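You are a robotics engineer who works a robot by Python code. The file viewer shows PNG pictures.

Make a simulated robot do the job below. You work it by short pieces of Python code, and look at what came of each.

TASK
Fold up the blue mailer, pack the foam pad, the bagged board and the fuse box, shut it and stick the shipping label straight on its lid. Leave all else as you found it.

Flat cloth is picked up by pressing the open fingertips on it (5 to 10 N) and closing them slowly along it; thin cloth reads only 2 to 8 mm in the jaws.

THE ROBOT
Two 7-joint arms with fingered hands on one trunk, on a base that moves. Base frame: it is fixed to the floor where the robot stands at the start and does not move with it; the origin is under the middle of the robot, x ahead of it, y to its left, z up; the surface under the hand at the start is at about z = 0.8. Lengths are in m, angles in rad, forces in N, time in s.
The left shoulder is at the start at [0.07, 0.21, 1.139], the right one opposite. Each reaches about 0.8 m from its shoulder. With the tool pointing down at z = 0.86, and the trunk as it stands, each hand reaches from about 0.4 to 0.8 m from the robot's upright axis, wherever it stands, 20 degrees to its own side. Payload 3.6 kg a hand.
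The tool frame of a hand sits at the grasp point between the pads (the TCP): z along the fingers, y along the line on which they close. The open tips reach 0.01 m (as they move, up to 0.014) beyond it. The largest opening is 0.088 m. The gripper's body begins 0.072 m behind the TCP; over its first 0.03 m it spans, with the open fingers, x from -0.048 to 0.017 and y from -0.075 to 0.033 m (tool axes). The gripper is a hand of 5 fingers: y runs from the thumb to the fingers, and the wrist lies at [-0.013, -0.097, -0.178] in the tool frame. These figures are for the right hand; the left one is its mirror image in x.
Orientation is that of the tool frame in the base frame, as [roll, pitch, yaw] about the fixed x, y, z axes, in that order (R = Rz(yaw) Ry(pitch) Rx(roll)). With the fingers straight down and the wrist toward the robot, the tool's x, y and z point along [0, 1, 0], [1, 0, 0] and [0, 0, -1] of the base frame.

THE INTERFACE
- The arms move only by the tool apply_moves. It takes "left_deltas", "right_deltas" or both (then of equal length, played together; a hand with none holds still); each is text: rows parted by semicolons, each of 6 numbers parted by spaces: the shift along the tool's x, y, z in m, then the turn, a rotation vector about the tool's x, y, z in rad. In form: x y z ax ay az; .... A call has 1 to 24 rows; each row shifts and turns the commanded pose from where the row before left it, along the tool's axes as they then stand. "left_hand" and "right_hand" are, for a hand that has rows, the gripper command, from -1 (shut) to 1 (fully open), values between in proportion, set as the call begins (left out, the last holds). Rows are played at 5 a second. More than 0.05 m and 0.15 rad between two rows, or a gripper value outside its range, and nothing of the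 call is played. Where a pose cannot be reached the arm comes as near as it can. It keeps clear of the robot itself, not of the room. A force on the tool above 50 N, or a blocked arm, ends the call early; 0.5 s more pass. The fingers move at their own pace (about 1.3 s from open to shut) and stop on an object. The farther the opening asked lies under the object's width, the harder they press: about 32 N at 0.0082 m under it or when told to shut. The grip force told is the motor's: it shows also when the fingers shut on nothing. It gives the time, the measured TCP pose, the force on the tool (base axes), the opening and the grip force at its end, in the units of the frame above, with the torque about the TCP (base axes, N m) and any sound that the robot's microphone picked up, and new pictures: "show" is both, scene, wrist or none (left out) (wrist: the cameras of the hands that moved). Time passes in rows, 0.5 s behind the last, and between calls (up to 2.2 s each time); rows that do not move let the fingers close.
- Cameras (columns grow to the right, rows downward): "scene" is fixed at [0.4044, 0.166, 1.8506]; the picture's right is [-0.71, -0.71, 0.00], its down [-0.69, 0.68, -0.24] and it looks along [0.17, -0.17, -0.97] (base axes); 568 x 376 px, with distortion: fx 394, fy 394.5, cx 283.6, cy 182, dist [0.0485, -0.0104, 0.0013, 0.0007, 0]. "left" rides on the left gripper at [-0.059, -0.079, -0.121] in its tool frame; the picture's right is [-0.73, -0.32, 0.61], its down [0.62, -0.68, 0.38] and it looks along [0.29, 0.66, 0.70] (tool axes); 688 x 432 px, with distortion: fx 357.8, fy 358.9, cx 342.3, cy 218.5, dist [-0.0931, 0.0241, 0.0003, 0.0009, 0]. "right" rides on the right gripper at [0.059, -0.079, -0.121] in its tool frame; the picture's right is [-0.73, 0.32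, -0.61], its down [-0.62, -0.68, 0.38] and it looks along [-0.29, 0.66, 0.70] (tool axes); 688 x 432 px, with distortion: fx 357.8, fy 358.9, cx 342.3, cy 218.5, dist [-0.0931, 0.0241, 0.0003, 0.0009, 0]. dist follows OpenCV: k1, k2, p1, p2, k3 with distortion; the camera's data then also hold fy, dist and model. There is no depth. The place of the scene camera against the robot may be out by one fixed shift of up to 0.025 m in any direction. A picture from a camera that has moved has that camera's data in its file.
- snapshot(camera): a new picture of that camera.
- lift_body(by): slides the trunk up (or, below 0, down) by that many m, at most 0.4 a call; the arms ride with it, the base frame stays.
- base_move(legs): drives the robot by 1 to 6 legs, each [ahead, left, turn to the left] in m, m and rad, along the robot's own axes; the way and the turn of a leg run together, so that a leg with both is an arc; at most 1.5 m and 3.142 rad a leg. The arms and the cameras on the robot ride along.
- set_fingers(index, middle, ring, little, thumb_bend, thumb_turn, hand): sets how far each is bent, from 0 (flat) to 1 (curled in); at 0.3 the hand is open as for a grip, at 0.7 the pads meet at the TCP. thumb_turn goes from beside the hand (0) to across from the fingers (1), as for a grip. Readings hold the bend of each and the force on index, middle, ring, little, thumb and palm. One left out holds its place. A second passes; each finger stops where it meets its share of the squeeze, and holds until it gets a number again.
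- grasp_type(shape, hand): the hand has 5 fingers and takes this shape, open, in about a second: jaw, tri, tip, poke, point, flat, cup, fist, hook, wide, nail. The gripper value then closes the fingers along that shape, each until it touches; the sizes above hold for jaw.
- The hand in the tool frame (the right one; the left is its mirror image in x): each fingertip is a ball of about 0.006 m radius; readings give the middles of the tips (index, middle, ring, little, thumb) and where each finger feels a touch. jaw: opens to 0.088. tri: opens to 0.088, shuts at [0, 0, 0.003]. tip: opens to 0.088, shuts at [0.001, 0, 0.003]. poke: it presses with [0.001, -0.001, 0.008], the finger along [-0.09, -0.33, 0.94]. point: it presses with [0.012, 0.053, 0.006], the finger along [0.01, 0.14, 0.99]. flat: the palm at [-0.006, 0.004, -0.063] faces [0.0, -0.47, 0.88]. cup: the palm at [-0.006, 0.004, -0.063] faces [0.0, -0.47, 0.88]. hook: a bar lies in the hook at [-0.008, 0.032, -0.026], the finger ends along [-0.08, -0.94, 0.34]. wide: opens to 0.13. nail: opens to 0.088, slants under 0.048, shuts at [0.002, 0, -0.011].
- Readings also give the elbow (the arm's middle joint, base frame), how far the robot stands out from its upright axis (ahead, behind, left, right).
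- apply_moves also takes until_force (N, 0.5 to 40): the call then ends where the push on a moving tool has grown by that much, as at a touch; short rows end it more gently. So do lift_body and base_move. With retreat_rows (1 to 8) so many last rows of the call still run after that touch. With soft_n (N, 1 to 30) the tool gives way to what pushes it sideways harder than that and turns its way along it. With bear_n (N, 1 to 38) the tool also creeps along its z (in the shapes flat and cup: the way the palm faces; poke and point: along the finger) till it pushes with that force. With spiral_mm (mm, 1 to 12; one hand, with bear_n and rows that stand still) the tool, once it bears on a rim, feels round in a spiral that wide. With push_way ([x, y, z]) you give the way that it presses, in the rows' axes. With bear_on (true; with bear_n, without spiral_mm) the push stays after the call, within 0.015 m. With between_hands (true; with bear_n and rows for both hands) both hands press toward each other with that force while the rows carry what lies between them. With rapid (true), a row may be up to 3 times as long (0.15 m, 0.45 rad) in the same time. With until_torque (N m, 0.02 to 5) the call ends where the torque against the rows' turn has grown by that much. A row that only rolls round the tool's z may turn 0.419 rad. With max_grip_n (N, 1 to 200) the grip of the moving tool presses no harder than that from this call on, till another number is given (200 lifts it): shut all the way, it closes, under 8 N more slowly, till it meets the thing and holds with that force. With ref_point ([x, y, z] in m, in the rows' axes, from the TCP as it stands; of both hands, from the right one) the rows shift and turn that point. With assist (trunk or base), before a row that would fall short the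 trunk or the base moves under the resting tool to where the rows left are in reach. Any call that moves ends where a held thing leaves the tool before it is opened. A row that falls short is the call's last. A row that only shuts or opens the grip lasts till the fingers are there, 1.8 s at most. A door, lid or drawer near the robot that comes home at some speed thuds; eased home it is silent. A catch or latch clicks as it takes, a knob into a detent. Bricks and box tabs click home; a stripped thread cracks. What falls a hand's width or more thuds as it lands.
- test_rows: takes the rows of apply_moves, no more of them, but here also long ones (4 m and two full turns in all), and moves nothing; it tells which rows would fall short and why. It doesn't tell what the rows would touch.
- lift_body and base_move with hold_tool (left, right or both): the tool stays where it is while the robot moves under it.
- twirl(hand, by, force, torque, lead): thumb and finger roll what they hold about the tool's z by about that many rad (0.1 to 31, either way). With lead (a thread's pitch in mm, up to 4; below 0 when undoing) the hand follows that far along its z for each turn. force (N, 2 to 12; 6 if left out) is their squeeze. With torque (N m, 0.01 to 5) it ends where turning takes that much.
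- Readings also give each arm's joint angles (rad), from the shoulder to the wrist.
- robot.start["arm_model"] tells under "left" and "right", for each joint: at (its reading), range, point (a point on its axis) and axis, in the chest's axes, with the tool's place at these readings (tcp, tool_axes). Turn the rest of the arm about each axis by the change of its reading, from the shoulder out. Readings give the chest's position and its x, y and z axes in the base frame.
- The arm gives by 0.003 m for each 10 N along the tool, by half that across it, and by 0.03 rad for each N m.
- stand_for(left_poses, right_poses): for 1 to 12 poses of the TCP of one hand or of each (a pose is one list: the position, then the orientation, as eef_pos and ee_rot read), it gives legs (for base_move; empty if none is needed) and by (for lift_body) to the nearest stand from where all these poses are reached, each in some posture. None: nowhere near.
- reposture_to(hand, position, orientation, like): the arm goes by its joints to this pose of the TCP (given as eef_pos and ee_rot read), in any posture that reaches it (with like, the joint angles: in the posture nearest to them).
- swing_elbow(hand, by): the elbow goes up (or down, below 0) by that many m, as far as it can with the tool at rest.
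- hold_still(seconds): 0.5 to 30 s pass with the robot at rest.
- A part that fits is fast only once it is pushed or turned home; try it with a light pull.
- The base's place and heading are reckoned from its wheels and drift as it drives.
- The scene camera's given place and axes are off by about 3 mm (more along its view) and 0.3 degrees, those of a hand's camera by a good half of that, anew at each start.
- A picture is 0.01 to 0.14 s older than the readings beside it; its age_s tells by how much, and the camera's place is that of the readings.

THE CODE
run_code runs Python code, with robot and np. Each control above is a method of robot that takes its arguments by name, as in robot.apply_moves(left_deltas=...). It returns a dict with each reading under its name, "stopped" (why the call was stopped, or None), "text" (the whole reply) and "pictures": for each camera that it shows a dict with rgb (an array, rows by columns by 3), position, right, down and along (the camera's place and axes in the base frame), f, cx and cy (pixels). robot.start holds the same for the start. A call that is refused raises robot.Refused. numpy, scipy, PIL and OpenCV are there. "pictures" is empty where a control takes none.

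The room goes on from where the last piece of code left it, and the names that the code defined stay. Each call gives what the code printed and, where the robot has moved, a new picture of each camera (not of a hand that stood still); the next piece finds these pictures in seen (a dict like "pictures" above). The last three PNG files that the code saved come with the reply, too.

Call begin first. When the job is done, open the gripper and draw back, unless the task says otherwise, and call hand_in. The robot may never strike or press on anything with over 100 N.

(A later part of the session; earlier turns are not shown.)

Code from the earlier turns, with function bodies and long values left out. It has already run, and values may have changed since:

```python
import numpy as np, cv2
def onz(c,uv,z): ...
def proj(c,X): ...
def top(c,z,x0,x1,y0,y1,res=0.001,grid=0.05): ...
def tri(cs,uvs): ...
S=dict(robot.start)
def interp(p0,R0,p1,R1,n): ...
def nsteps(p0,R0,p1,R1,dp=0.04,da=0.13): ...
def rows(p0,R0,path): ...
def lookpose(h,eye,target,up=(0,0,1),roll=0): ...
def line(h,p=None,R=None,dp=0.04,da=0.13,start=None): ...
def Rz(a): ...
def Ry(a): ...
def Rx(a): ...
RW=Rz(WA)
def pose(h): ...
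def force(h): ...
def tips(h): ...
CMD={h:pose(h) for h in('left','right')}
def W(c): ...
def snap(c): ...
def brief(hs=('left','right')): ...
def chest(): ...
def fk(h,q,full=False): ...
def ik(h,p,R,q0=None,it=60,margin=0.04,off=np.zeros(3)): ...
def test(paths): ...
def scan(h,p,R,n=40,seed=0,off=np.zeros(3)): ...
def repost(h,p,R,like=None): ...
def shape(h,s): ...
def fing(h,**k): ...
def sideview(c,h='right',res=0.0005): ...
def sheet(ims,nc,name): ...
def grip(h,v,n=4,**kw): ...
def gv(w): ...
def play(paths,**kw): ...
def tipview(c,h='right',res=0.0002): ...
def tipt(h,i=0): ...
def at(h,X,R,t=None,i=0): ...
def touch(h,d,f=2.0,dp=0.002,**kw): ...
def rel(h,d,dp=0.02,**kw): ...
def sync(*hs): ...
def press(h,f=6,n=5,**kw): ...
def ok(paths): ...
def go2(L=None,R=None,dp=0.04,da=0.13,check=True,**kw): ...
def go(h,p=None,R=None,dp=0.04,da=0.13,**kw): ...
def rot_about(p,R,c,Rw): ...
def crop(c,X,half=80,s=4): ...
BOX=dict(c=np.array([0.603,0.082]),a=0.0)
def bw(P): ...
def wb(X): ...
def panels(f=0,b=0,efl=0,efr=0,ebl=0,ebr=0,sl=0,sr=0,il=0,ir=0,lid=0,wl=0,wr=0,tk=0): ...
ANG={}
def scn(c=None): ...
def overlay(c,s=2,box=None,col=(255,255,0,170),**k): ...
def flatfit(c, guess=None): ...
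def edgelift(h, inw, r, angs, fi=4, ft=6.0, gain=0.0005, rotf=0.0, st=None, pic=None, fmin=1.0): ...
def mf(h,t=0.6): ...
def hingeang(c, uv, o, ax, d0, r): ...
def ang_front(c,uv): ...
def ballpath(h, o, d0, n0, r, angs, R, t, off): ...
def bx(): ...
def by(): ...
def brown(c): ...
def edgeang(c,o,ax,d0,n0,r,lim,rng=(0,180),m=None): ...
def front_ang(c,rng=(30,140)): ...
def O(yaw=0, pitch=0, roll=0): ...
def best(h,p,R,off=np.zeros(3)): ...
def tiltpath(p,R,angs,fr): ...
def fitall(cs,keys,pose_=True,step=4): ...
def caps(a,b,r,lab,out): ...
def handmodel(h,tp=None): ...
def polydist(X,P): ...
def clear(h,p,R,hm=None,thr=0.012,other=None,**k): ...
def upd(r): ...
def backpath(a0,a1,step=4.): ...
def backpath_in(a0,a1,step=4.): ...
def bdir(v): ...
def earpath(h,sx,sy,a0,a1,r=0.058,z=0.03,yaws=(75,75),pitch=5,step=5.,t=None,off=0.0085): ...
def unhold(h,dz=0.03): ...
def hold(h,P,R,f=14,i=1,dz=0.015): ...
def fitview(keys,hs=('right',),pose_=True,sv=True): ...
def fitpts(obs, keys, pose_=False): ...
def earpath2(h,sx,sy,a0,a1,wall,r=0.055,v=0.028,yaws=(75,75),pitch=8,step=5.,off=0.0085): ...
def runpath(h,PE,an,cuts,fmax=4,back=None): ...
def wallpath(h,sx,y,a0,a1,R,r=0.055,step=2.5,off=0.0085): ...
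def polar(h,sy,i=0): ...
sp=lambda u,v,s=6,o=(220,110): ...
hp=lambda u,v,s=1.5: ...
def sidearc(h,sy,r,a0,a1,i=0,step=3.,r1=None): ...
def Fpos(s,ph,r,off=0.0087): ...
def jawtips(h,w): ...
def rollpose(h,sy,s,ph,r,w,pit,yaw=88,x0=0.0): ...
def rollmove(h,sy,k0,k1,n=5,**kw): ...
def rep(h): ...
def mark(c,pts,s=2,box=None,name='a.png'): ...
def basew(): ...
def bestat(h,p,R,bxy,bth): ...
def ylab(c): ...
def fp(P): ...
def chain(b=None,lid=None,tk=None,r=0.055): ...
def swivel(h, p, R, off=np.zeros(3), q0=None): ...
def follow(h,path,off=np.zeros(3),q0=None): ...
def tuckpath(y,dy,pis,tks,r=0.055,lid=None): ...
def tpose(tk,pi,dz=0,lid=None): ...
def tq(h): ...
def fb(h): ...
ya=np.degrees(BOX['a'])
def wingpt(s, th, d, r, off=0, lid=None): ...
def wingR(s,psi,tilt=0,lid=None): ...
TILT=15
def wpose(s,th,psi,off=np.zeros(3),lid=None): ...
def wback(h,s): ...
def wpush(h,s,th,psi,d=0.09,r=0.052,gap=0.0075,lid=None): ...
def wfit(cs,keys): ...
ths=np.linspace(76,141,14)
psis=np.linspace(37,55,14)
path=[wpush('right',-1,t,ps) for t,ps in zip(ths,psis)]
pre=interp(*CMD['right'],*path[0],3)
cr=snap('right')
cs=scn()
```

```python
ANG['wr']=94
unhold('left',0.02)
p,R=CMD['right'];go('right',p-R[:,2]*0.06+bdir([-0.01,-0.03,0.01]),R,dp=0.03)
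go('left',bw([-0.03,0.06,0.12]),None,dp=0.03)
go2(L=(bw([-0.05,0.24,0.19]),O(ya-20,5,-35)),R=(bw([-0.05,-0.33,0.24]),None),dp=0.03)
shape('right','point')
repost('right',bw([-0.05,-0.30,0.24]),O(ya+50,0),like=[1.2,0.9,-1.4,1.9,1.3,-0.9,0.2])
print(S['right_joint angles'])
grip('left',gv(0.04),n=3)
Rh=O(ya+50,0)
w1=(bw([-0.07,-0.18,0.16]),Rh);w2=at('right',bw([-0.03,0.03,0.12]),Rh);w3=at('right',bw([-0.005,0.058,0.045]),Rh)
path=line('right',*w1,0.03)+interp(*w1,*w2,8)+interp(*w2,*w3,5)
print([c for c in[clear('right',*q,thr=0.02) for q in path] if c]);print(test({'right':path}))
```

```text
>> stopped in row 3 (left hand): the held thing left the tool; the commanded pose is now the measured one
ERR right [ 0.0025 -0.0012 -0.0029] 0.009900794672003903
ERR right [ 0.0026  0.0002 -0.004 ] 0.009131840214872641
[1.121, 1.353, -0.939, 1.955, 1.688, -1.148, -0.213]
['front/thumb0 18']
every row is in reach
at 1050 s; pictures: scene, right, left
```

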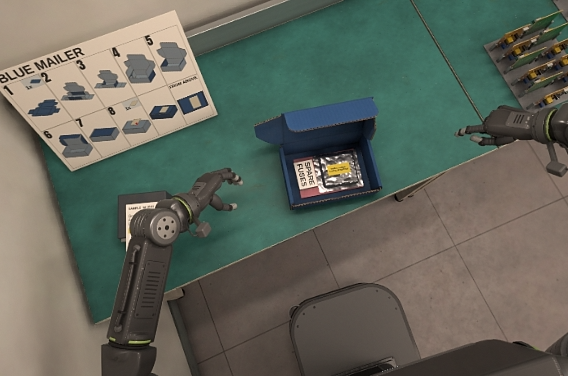

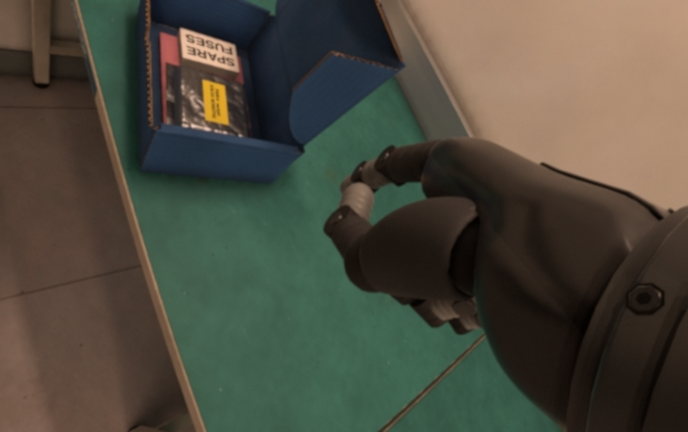

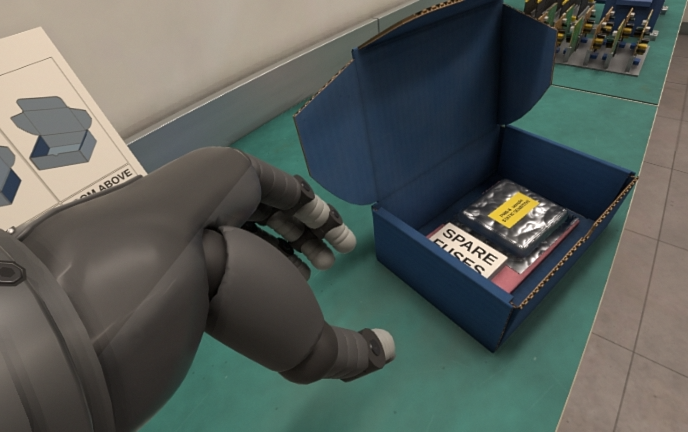

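```python
cl=snap('left');cr=snap('right');cs=scn();ANG['wl']=0
print(fitall([cl,cr,cs],['lid','wl'],True));ya=np.degrees(BOX['a'])
play({'right':path})
sync('right');touch('right',[0,0,-0.02],2,0.002);print(wb(tips('right')[0]));press('right',11)
print(fb('right'),S['right_finger forces'],wb(tips('right')[0]))
th0=ANG['wl'];p,R=wpose(1,th0,th0)
pre=line('left',p-R[:,2]*0.06,R,0.03)
fold=[wpose(1,th,psi) for th,psi in zip(np.linspace(0,70,10),np.interp(np.linspace(0,70,10),[0,25,70],[0,38,68]))]
print([c for c in[clear('left',*q) for q in pre] if c],test({'left':pre+fold}))
ok({'left':pre});play({'left':pre})
cl=snap('left');overlay(cl,2).save('a.png');print(RW.T@np.array(S['left_elbow']))
```

```text
(array([0.5297, 0.0774]), np.float64(-12.5), {'lid': -4.6, 'wl': 0.2})
>> stopped in row 10 (right hand): the force on the tool changed by as much as was asked; the commanded pose now lies on the row's line, as far along as the tool got
[-0.0057  0.0579  0.0295]
[-2.4 -2.4  9. ] [8.9, 0.0, 0.0, 0.0, 0.0, 0.1] [-0.0052  0.0574  0.0289]
[] every row is in reach
[0.3311 0.4762 1.0744]
at 1060 s; pictures: scene, right, left, a.png
```

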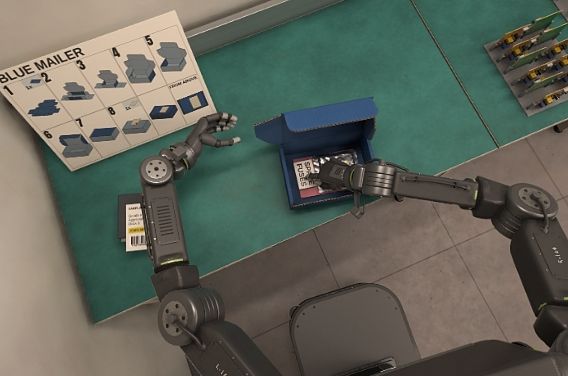

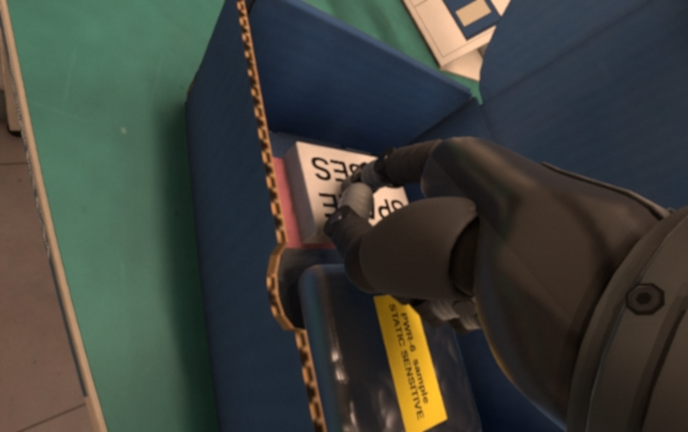

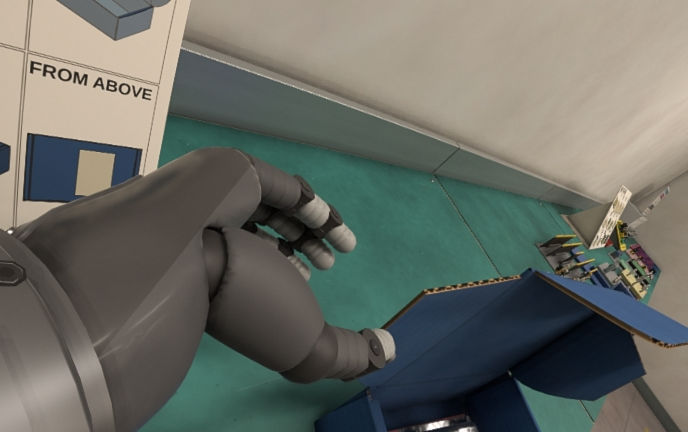

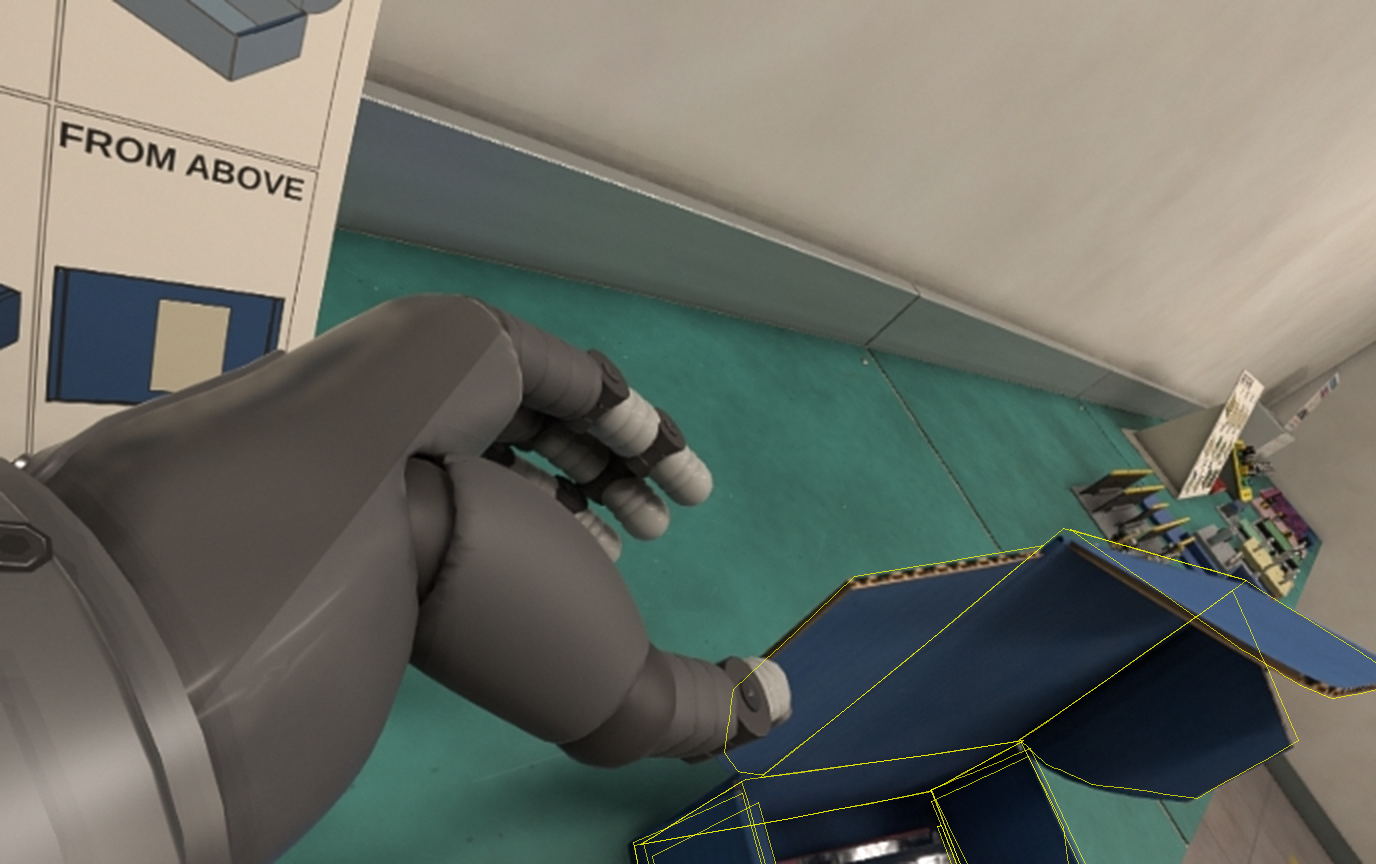

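```python
LO=np.array([0,0,-0.002])
go('left',*wpose(1,th0,th0,LO),dp=0.012)
grip('left',-1,n=7,max_grip_n=16)
print(fb('left'),S['left_finger forces'],S['left_grip_width'],wb(tips('left')).round(4))
last=(th0,th0)
for th,psi in[(25,40),(48,57),(70,66)]:
    n=6
    play({'left':[wpose(1,last[0]+(th-last[0])*k/n,last[1]+(psi-last[1])*k/n,LO) for k in range(1,n+1)]});last=(th,psi)
    print(th,fb('left'),tq('left'),S['left_finger forces'],fb('right'),(pose('left')[0]-CMD['left'][0]).round(4),S['left_joint angles'])
    if np.linalg.norm(force('left'))>10: break
cl=snap('left');overlay(cl,1.5,wl=th).save('a.png')
wback('left',1)
cl=snap('left');cs=scn();ANG['wl']=42;print(wfit([cl,cs],['lid']));overlay(cl,1.5).save('b.png')
ths=np.linspace(42,141,20);psis=np.interp(ths,[42,80,141],[25,35,55])
path=[wpush('left',1,t,ps) for t,ps in zip(ths,psis)]
pre=interp(*CMD['left'],*wpush('left',1,42,25,gap=0.013),4)
for q,t in list(zip(path,ths))[1::3]: print(round(t),clear('left',*q,wl=t),'|',clear('right',*pose('right'),other=False,wl=t))
print(test({'left':pre+path}))
```

```text
[-0.2  0.6  0.5] [8.8, 4.7, 3.1, 0.1, 15.8, 0.0] 0.0 [[0.1025 0.1532 0.1701]
 [0.1024 0.1562 0.1593]
 [0.0994 0.1618 0.1465]
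 [0.0959 0.1766 0.1375]
 [0.0927 0.1542 0.1699]]
25 [ 0.5  0.1 -4. ] [ 0.04 -0.13 -0.09] [7.4, 5.1, 4.0, 0.0, 15.5, 0.1] [-0.3 -1.7 10.7] [ 0.0007 -0.0012 -0.0023] [1.861, 0.667, -2.473, 1.752, 2.824, 0.632, 0.653]
>> left hand out of reach, approached as far as the arm can: row 2 (row 2: joint 3, 5 at its end (1 is at the shoulder); short by 0.004 m and 0.052 rad)
48 [ 0.6  0.3 -4.4] [ 0.02 -0.07 -0.04] [7.9, 5.3, 3.8, 0.0, 15.8, 0.1] [-0.2 -0.5 11.1] [ 0.0162  0.0071 -0.0043] [1.902, 0.609, -2.548, 1.78, 2.862, 0.714, 0.712]
>> left hand out of reach, approached as far as the arm can: row 2 (row 2: joint 3, 5 at its end (1 is at the shoulder); short by 0.005 m and 0.035 rad)
70 [-0.1 -0.1 -2.5] [ 0.11 -0.06 -0.02] [7.3, 6.8, 3.9, 0.0, 17.0, 0.0] [-0.1 -0.3 11.8] [ 0.0254  0.023  -0.007 ] [1.895, 0.609, -2.546, 1.796, 2.868, 0.75, 0.707]
{'lid': -7.0}
47 wingl/index2 -0 | 
63 wingl/index2 -1 | 
78 wingl/index2 -2 | 
94 wingl/index2 -2 | 
110 wingl/index2 -3 | 
125 wingl/index2 -3 | 
141 wingl/index2 -3 | 
every row is in reach
at 1076 s; pictures: scene, right, left, a.png, b.png
```

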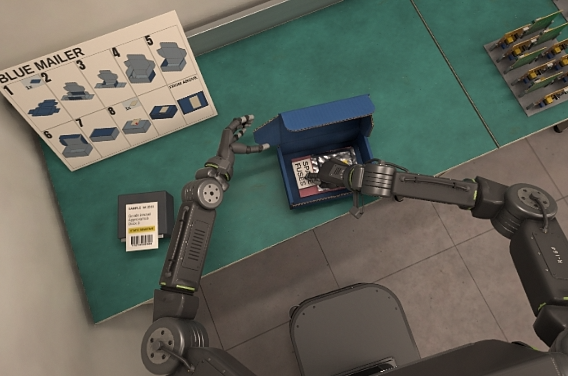

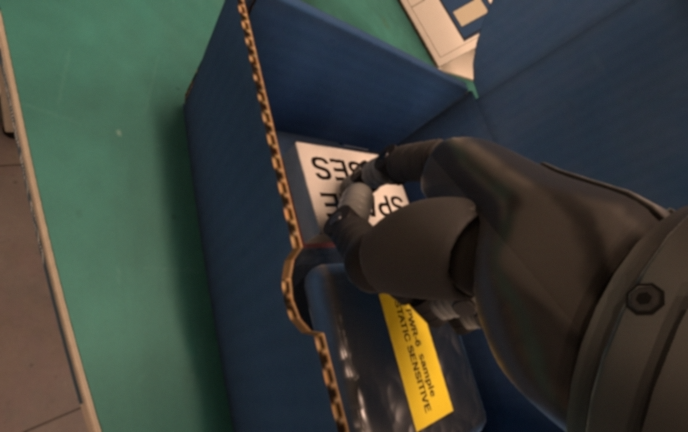

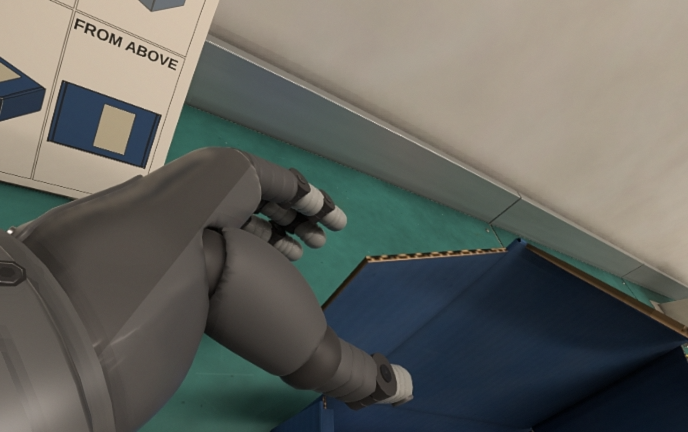

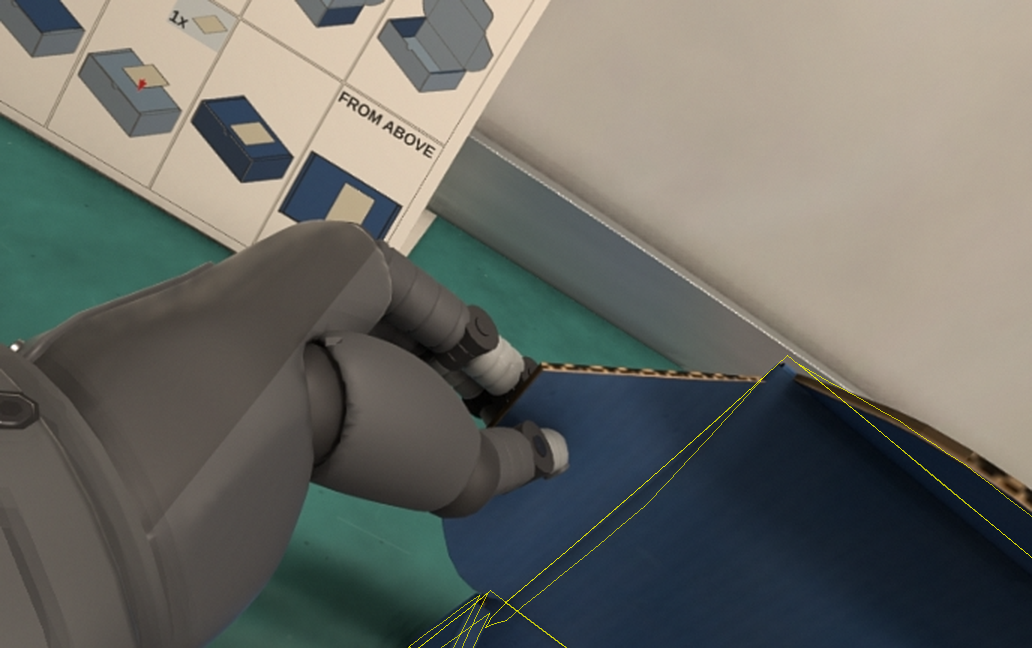

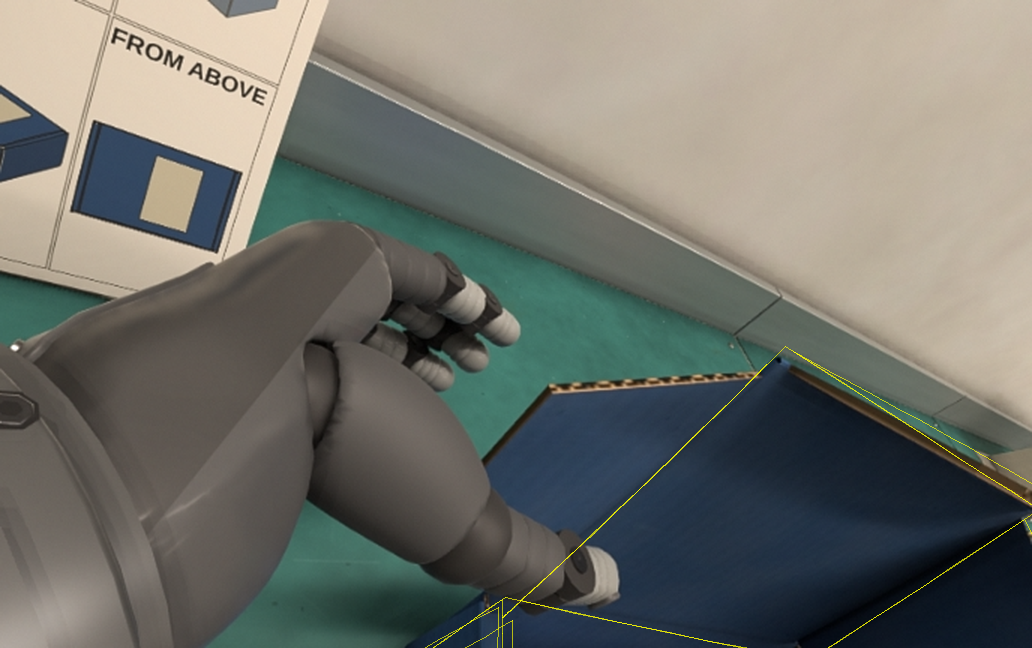

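```python
sync('left');print(wb(pose('left')[0]),S['left_finger forces'],fb('right'))
unhold('right',0.012)
p,R=CMD['left']
go('left',p-R[:,2]*0.06+bdir([-0.01,0.02,0.02]),R,dp=0.02)
Rw=wingR(1,25,TILT)
go('left',[0.56,0.42,1.10],Rw,dp=0.03)
print(S['left_joint angles'],best('left',np.array([0.56,0.42,1.10]),Rw))
q,e=ik('left',np.array([0.56,0.42,1.10]),Rw,[0.5,0.5,-0.45,1.7,0.5,-0.8,1.6]);print(q.round(2),e)
cl=snap('left');cs=scn();cr=snap('right');ANG['wl']=15;ANG['lid']=-5
print(fitall([cl,cr,cs],['lid','wl'],True));overlay(cs,5,(245,70,410,220)).save('a.png')
```

```text
[0.0889 0.1645 0.1692] [0.0, 0.1, 0.1, 0.1, 0.1, 0.0] [ 3.8  3.  12.3]
[0.805, 1.503, -0.822, 1.772, 2.231, -0.503, 0.73] m 0.73 [ 0.27  1.33 -0.12  1.77  1.92 -0.69  0.91]
[ 0.25  1.21  0.    1.77  1.79 -0.81  0.97] 2.0479146769003328e-05
(array([0.5366, 0.0792]), np.float64(-10.2), {'lid': -3.7, 'wl': 14.8})
at 1081 s; pictures: scene, right, left, a.png
```

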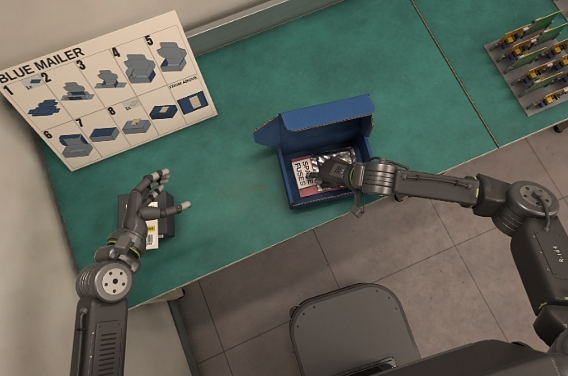

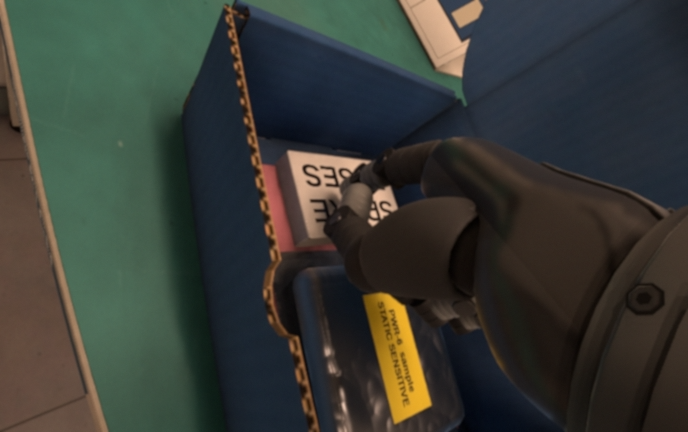

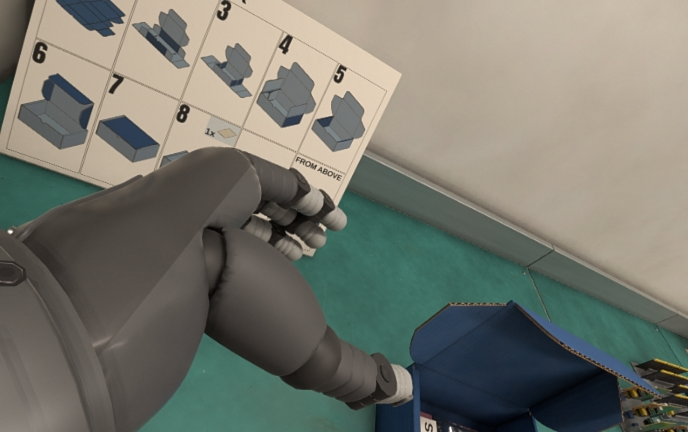

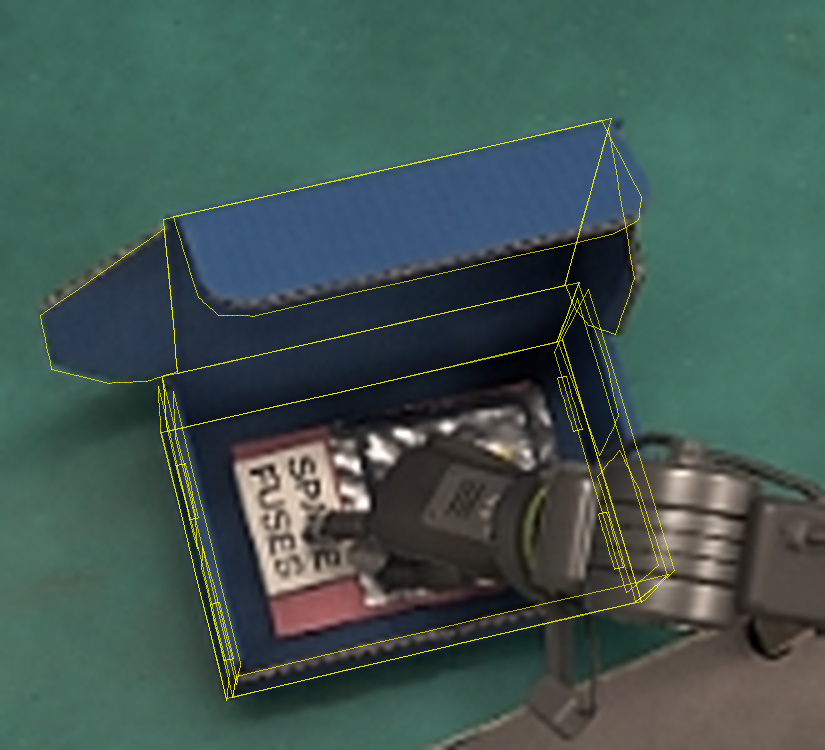

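```python
ya=np.degrees(BOX['a']);print(RW.T@np.array(S['left_elbow']))
grip('left',gv(0.04),n=3)
th0=ANG['wl'];p,R=wpose(1,th0,th0+5,LO)
go('left',p-R[:,2]*0.06,R,dp=0.03);print(S['left_joint angles'],RW.T@np.array(S['left_elbow']))
r=upd(robot.swing_elbow(hand='left',by=-0.15));print(r['stopped'],S['left_joint angles'],RW.T@np.array(S['left_elbow']))
sync('left')
fold=[wpose(1,th,psi,LO) for th,psi in zip(np.linspace(th0,70,12),np.interp(np.linspace(th0,70,12),[15,30,70],[20,42,64]))]
ap=interp(*CMD['left'],*fold[0],5)
print(test({'left':ap+fold}))
for e,m,q in follow('left',ap+fold)[4::2]: print(round(e,4),round(m,2),q.round(2))
```

```text
[0.1534 0.6468 1.1713]
ERR left [ 0.001  -0.0026 -0.0036] 0.0034406544020374684
[0.913, 0.97, -1.052, 1.524, 1.77, -0.314, 0.909] [0.2662 0.5653 1.0746]
None [0.49, 0.325, 0.07, 1.524, 1.094, -1.061, 0.737] [0.2449 0.4288 0.9421]
every row is in reach
0.0 0.43 [ 0.51  0.23 -0.01  1.49  0.97 -0.98  0.78]
0.0001 0.47 [ 0.45  0.2  -0.02  1.61  0.78 -0.94  0.95]
0.0 0.46 [ 0.35  0.06 -0.02  1.79  0.31 -0.94  1.23]
0.0 0.37 [ 0.32 -0.03 -0.03  1.85  0.12 -0.96  1.3 ]
0.0 0.28 [ 0.28 -0.12 -0.04  1.9  -0.08 -0.96  1.36]
0.0 0.19 [ 0.26 -0.21 -0.05  1.92 -0.27 -0.96  1.43]
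0.0 0.09 [ 0.23 -0.31 -0.07  1.91 -0.47 -0.94  1.5 ]
at 1086 s; pictures: scene, left
```

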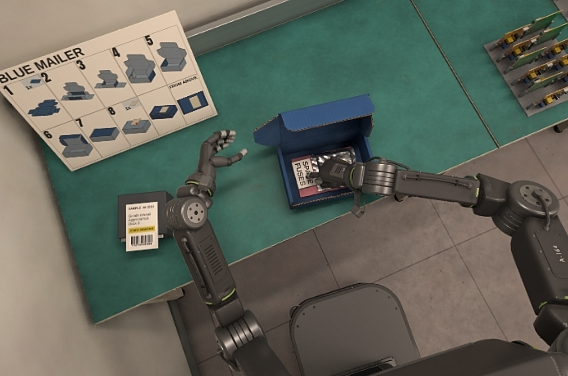

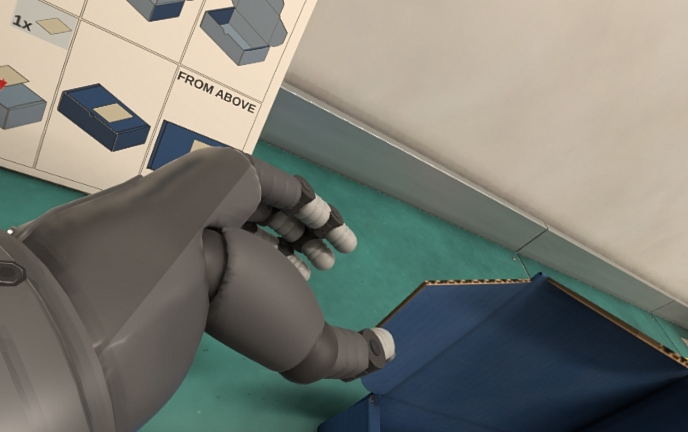

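```python
_play0=play
def play(paths,**kw):
    r=_play0(paths,**kw)
    if 'out of reach' in r['text']:
        sync(*paths.keys());raise Exception('fell short')
    return r
go('right',*at('right',bw([-0.005,0.058,0.042]),O(ya+50,0)));sync('right')
touch('right',[0,0,-0.02],2,0.002);press('right',13);print(fb('right'),wb(tips('right')[0]))
cl=snap('left');cs=scn();print(fitall([cl,cs],['lid','wl'],False));overlay(cl,1.5).save('c.png')
LO=np.array([0,0,-0.003]);th0=ANG['wl']
go('left',*wpose(1,th0,th0+3,LO),dp=0.012)
grip('left',-1,n=7,max_grip_n=14)
print(fb('left'),S['left_finger forces'],wb(tips('left'))[[0,4]].round(4))
last=(th0,th0+3)
for th,psi in[(30,42),(50,54),(70,62)]:
    n=5
    pp=[wpose(1,last[0]+(th-last[0])*k/n,last[1]+(psi-last[1])*k/n,LO+[0,0,-0.002]) for k in range(1,n+1)];ok({'left':pp})
    play({'left':pp});last=(th,psi)
    print(th,fb('left'),tq('left'),S['left_finger forces'],fb('right'),(pose('left')[0]-CMD['left'][0]).round(4),S['left_joint angles'])
    if np.linalg.norm(force('left'))>10: break
cl=snap('left');overlay(cl,1.5,wl=th).save('a.png')
```

```text
>> stopped in row 10 (right hand): the force on the tool changed by as much as was asked; the commanded pose now lies on the row's line, as far along as the tool got
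[-1.3 -2.5 10.9] [-0.0033  0.0589  0.0275]
(array([0.5366, 0.0792]), np.float64(-10.2), {'lid': -3.6, 'wl': 13.1})
[ 0.8 -2.1  1.6] [8.0, 3.6, 2.1, 0.1, 12.9, 0.1] [[0.088  0.1523 0.1703]
 [0.0774 0.151  0.1701]]
30 [0.3 0.7 2.6] [ 0.02 -0.08 -0.07] [8.3, 4.0, 3.5, 0.0, 15.1, 0.0] [ 0.1 -0.4 13.4] [0.0015 0.0014 0.0006] [0.353, 0.188, -0.126, 1.791, 0.316, -0.881, 1.374]
50 [-0.8  3.   3. ] [ 0.05 -0.05 -0.03] [8.6, 4.2, 2.6, 0.0, 13.5, 0.0] [-1.1 -0.3 12.4] [ 0.0016  0.0032 -0.0008] [0.305, 0.138, -0.234, 1.897, -0.103, -0.974, 1.707]
70 [-0.9  2.6  1.9] [ 0.01 -0.    0.03] [9.5, 3.8, 1.6, 0.0, 12.2, 0.1] [-0.7 -1.1 13.2] [0.0001 0.003  0.0011] [0.319, 0.136, -0.372, 1.922, -0.361, -1.094, 1.948]
at 1102 s; pictures: scene, right, left, c.png, a.png
```

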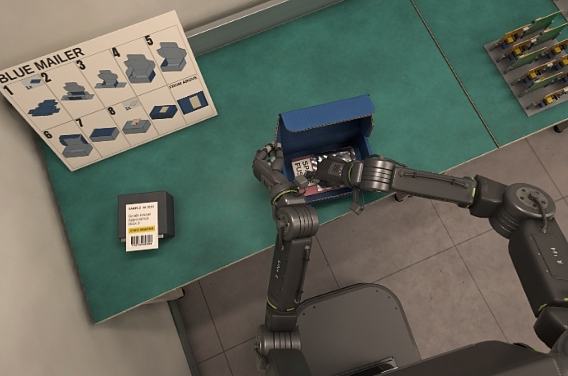

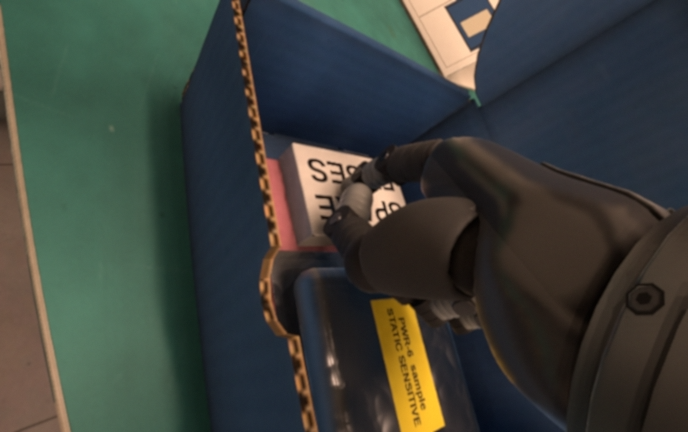

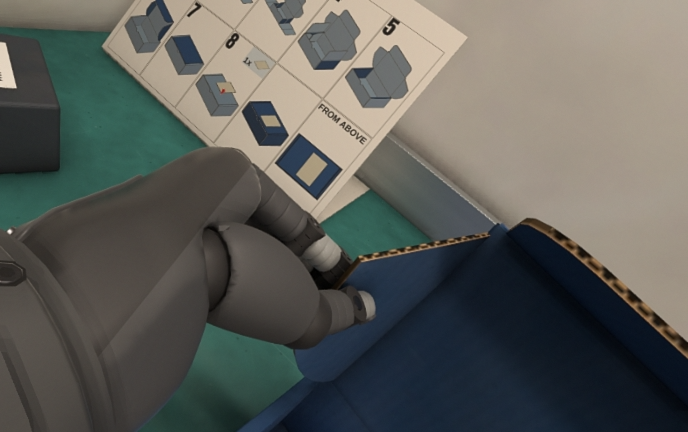

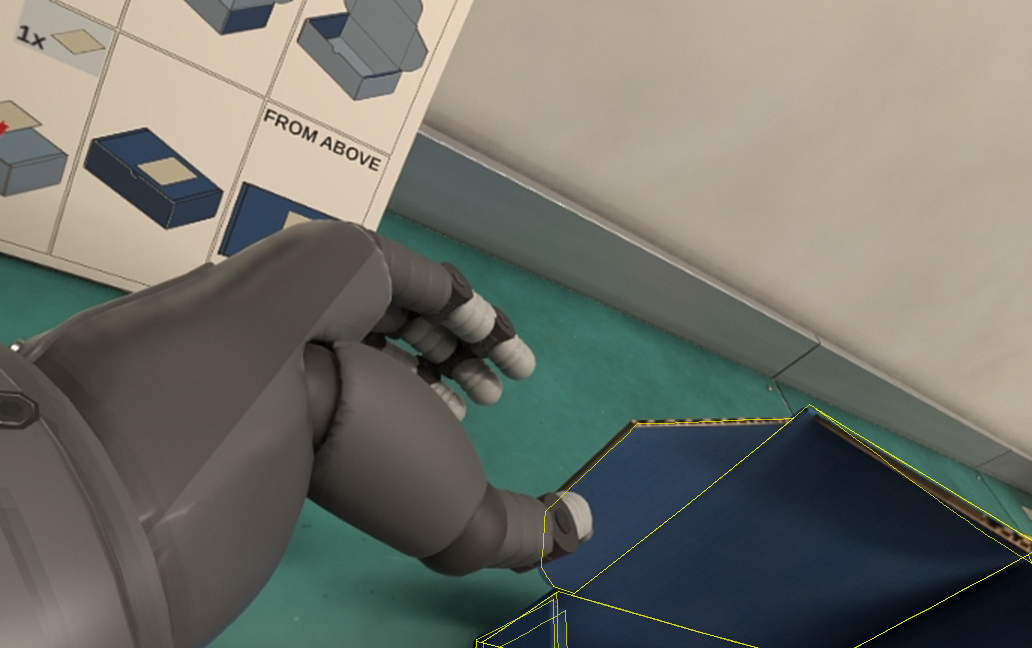

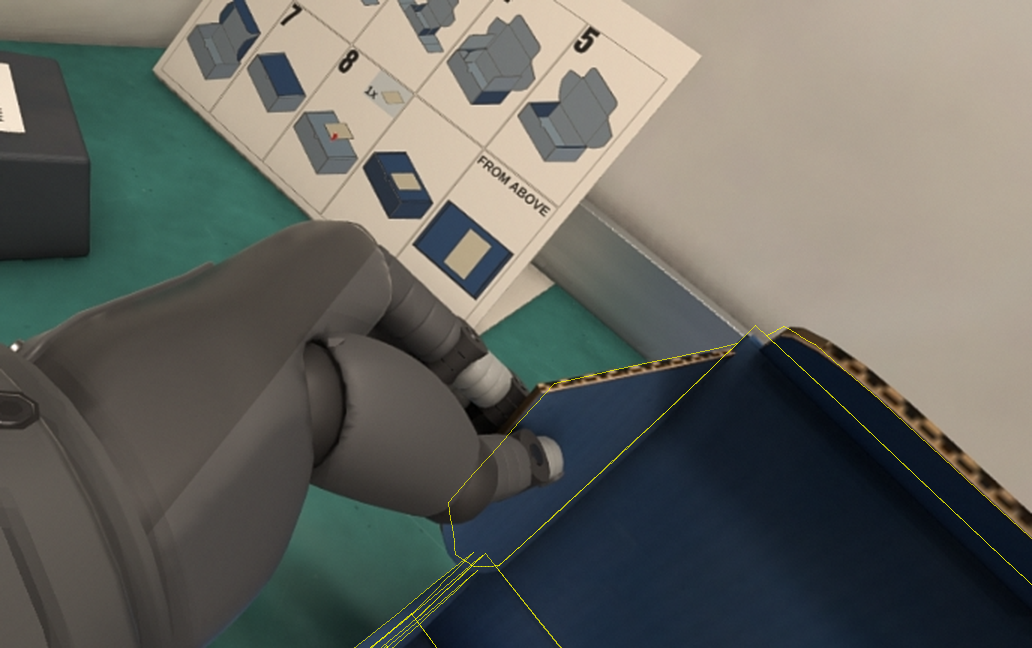

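```python
play({'left':[wpose(1,th,psi,LO) for th,psi in zip(np.linspace(65,42,5),np.linspace(58,38,5))]})
grip('left',gv(0.07),n=6,max_grip_n=200)
ths=np.linspace(42,141,20);psis=np.interp(ths,[42,80,141],[25,33,50])
path=[wpush('left',1,t,ps) for t,ps in zip(ths,psis)]
pre=interp(*CMD['left'],*wpush('left',1,42,25,gap=0.013),4)
for q,t in list(zip(path,ths))[10::3]: print(round(t),clear('left',*q,wl=t))
ok({'left':pre+path});play({'left':pre})
for i in range(0,20,5):
    play({'left':path[i:i+5]});print(round(ths[i+4]),fb('left'),S['left_finger forces'],fb('right'))
    if np.linalg.norm(force('left'))>9: break
cl=snap('left');cs=scn();ANG['wl']=138;l0=ANG['lid'];print(wfit([cl,cs],['lid']));overlay(cl,1.5).save('a.png');ANG['lid']=l0
play({'left':[wpush('left',1,t,ps) for t,ps in zip(np.linspace(135,66,9),np.linspace(48,30,9))]})
cl=snap('left');cs=scn();ANG['wl']=93;print(wfit([cl,cs],['lid']));overlay(cl,1.5).save('b.png');overlay(cs,5,(245,70,410,220)).save('c.png')
```

```text
94 wingl/index2 -4
110 wingl/index2 -4
125 wingl/index2 -5
141 wingl/index2 -4
63 [ 0.4  1.3 -1. ] [1.3, 0.3, 0.0, 0.1, 0.0, 0.0] [-0.6 -0.9 13.4]
89 [ 1.   2.2 -0.6] [2.3, 0.0, 0.1, 0.2, 0.0, 0.1] [-0.7 -0.8 13.5]
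115 [-0.3  2.8 -0.2] [2.6, 0.1, 0.1, 0.0, 0.1, 0.0] [-0.9 -1.2 13.5]
141 [-1.6  2.4  0.3] [2.6, 0.1, 0.0, 0.0, 0.0, 0.0] [ 0.7 -1.4 13.1]
{'lid': -8.8}
{'lid': -4.0}
at 1116 s; pictures: scene, left, a.png, b.png, c.png
```

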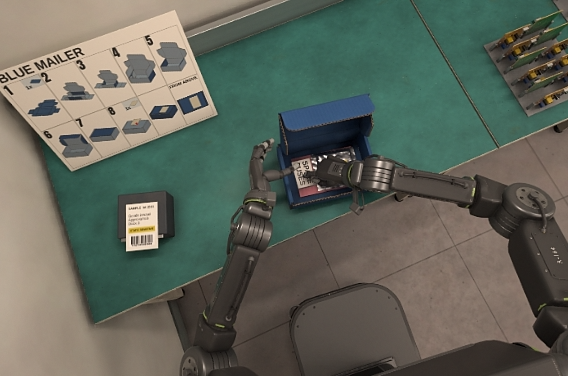

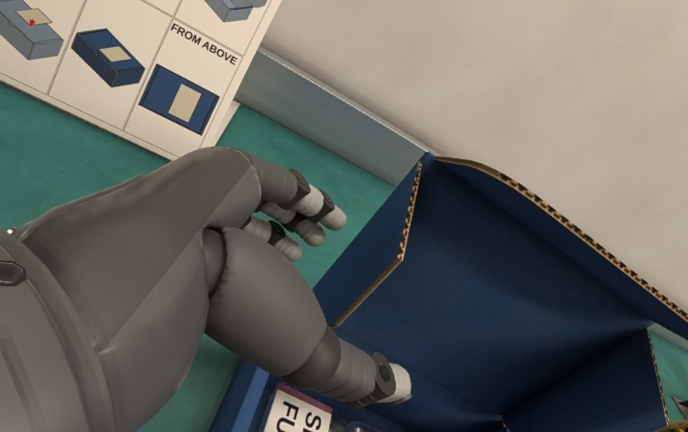

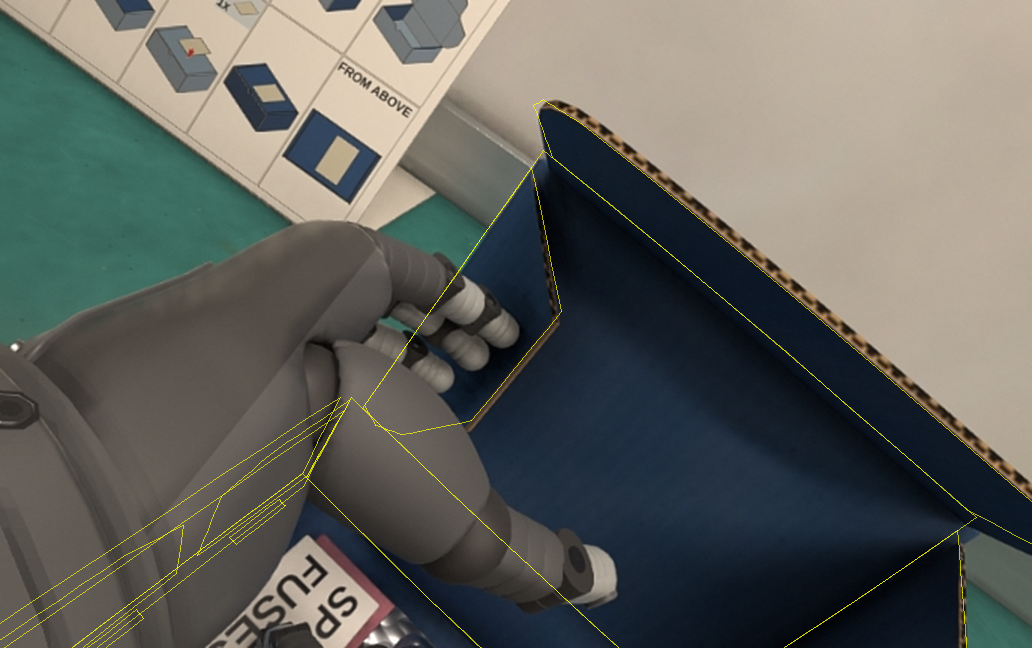

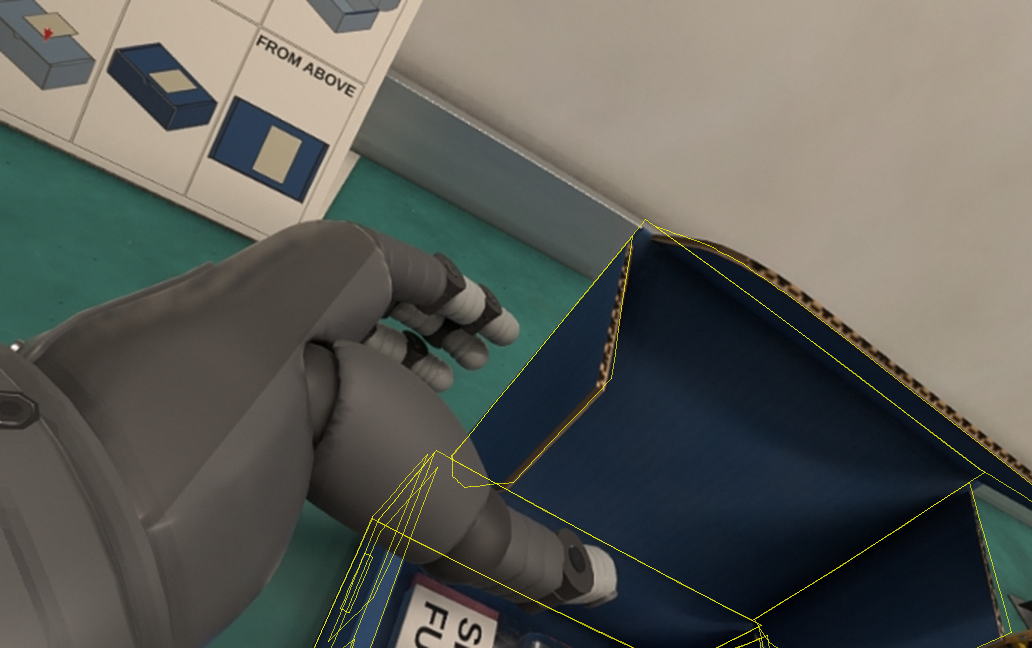

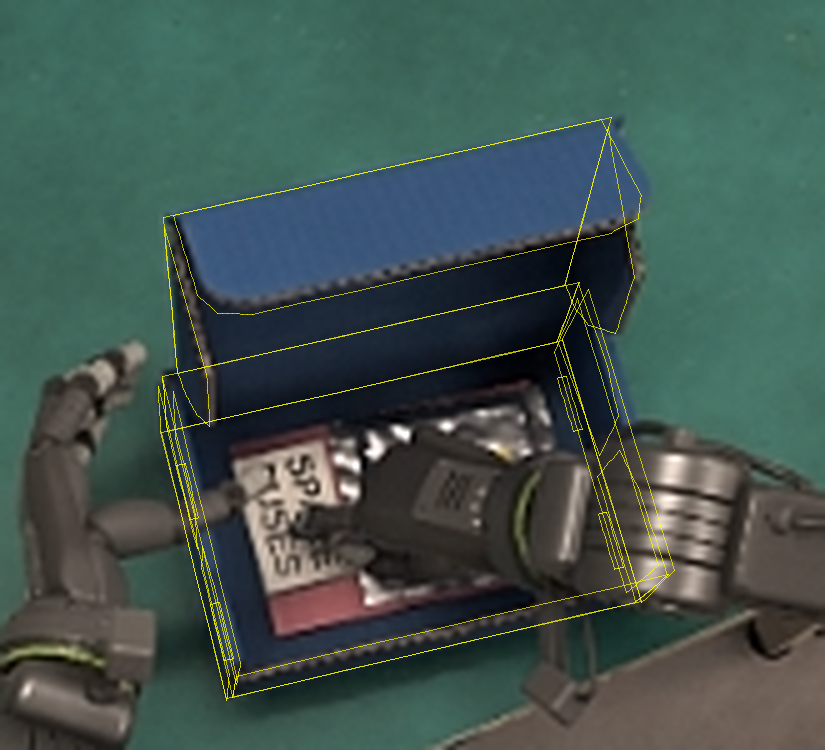

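```python
pp=[wpush('left',1,t,ps) for t,ps in zip(np.linspace(75,146,12),np.linspace(32,52,12))];ok({'left':pp});play({'left':pp});print(fb('left'))
play({'left':[wpush('left',1,t,ps) for t,ps in zip(np.linspace(138,66,9),np.linspace(50,30,9))]})
cl=snap('left');overlay(cl,1.5,wl=95).save('b.png')
unhold('right',0.02)
Rh=CMD['right'][1]
w2=at('right',bw([-0.03,0.03,0.115]),Rh);w1=(bw([-0.08,-0.20,0.17]),Rh)
path=line('right',*w2,0.02)+interp(*w2,*w1,7)
print([c for c in[clear('right',*q,thr=0.012) for q in path] if c]);ok({'right':path});play({'right':path})
p,R=CMD['left'];go('left',p+bdir([-0.06,0.04,0.01]),R,dp=0.03)
for eye,tg in[([-0.22,0.0,0.22],[0.06,0,0.11]),([-0.22,0.09,0.22],[0.06,0.05,0.11])]:
  for roll in(-1.2,-0.9,-0.6,-0.3,0,0.3):
    p,R=lookpose('left',bw(eye),bw(tg),roll=roll);print(roll,wb(p).round(2),best('left',p,R),clear('left',p,R))
```

```text
[-1.   1.7 -0.6]
[]
-1.2 [-0.08 -0.03  0.16] m 0.21 [ 0.33  0.31 -1.14  2.    2.19  1.2   0.01] 
-0.9 [-0.08 -0.03  0.15] m 0.30 [-0.2  -0.1  -0.55  2.05 -0.82 -0.52  2.19] 
-0.6 [-0.08 -0.02  0.14] m 0.40 [-0.07  0.12 -0.63  2.11 -0.66 -0.67  1.98] 
-0.3 [-0.09 -0.01  0.14] m 0.35 [ 0.07  0.3  -0.73  2.16 -0.5  -0.81  1.78] 
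0 [-0.09 -0.01  0.14] m 0.31 [ 0.23  0.45 -0.83  2.2  -0.33 -0.94  1.58] 
0.3 [-0.09  0.    0.13] m 0.28 [ 0.21  0.38 -0.72  2.23 -0.14 -1.02  1.09] 
-1.2 [-0.08  0.04  0.16] m 0.36 [ 0.31  0.63 -1.06  2.15  2.31  0.98  0.12] 
-0.9 [-0.09  0.04  0.15] m 0.34 [ 0.52  0.78 -1.27  2.17  2.36  0.98  0.01] 
-0.6 [-0.09  0.05  0.14] m 0.32 [-0.21  0.05 -0.23  2.19  0.3  -0.54  1.07] 
-0.3 [-0.09  0.06  0.14] m 0.30 [-0.09  0.35 -0.35  2.21  0.19 -0.59  1.19] 
0 [-0.09  0.07  0.14] m 0.28 [ 0.02  0.53 -0.43  2.23  0.22 -0.67  1.08] 
0.3 [-0.09  0.07  0.14] m 0.26 [ 0.2   0.71 -0.58  2.25  0.25 -0.76  1.01]
at 1128 s; pictures: scene, right, left, b.png
```

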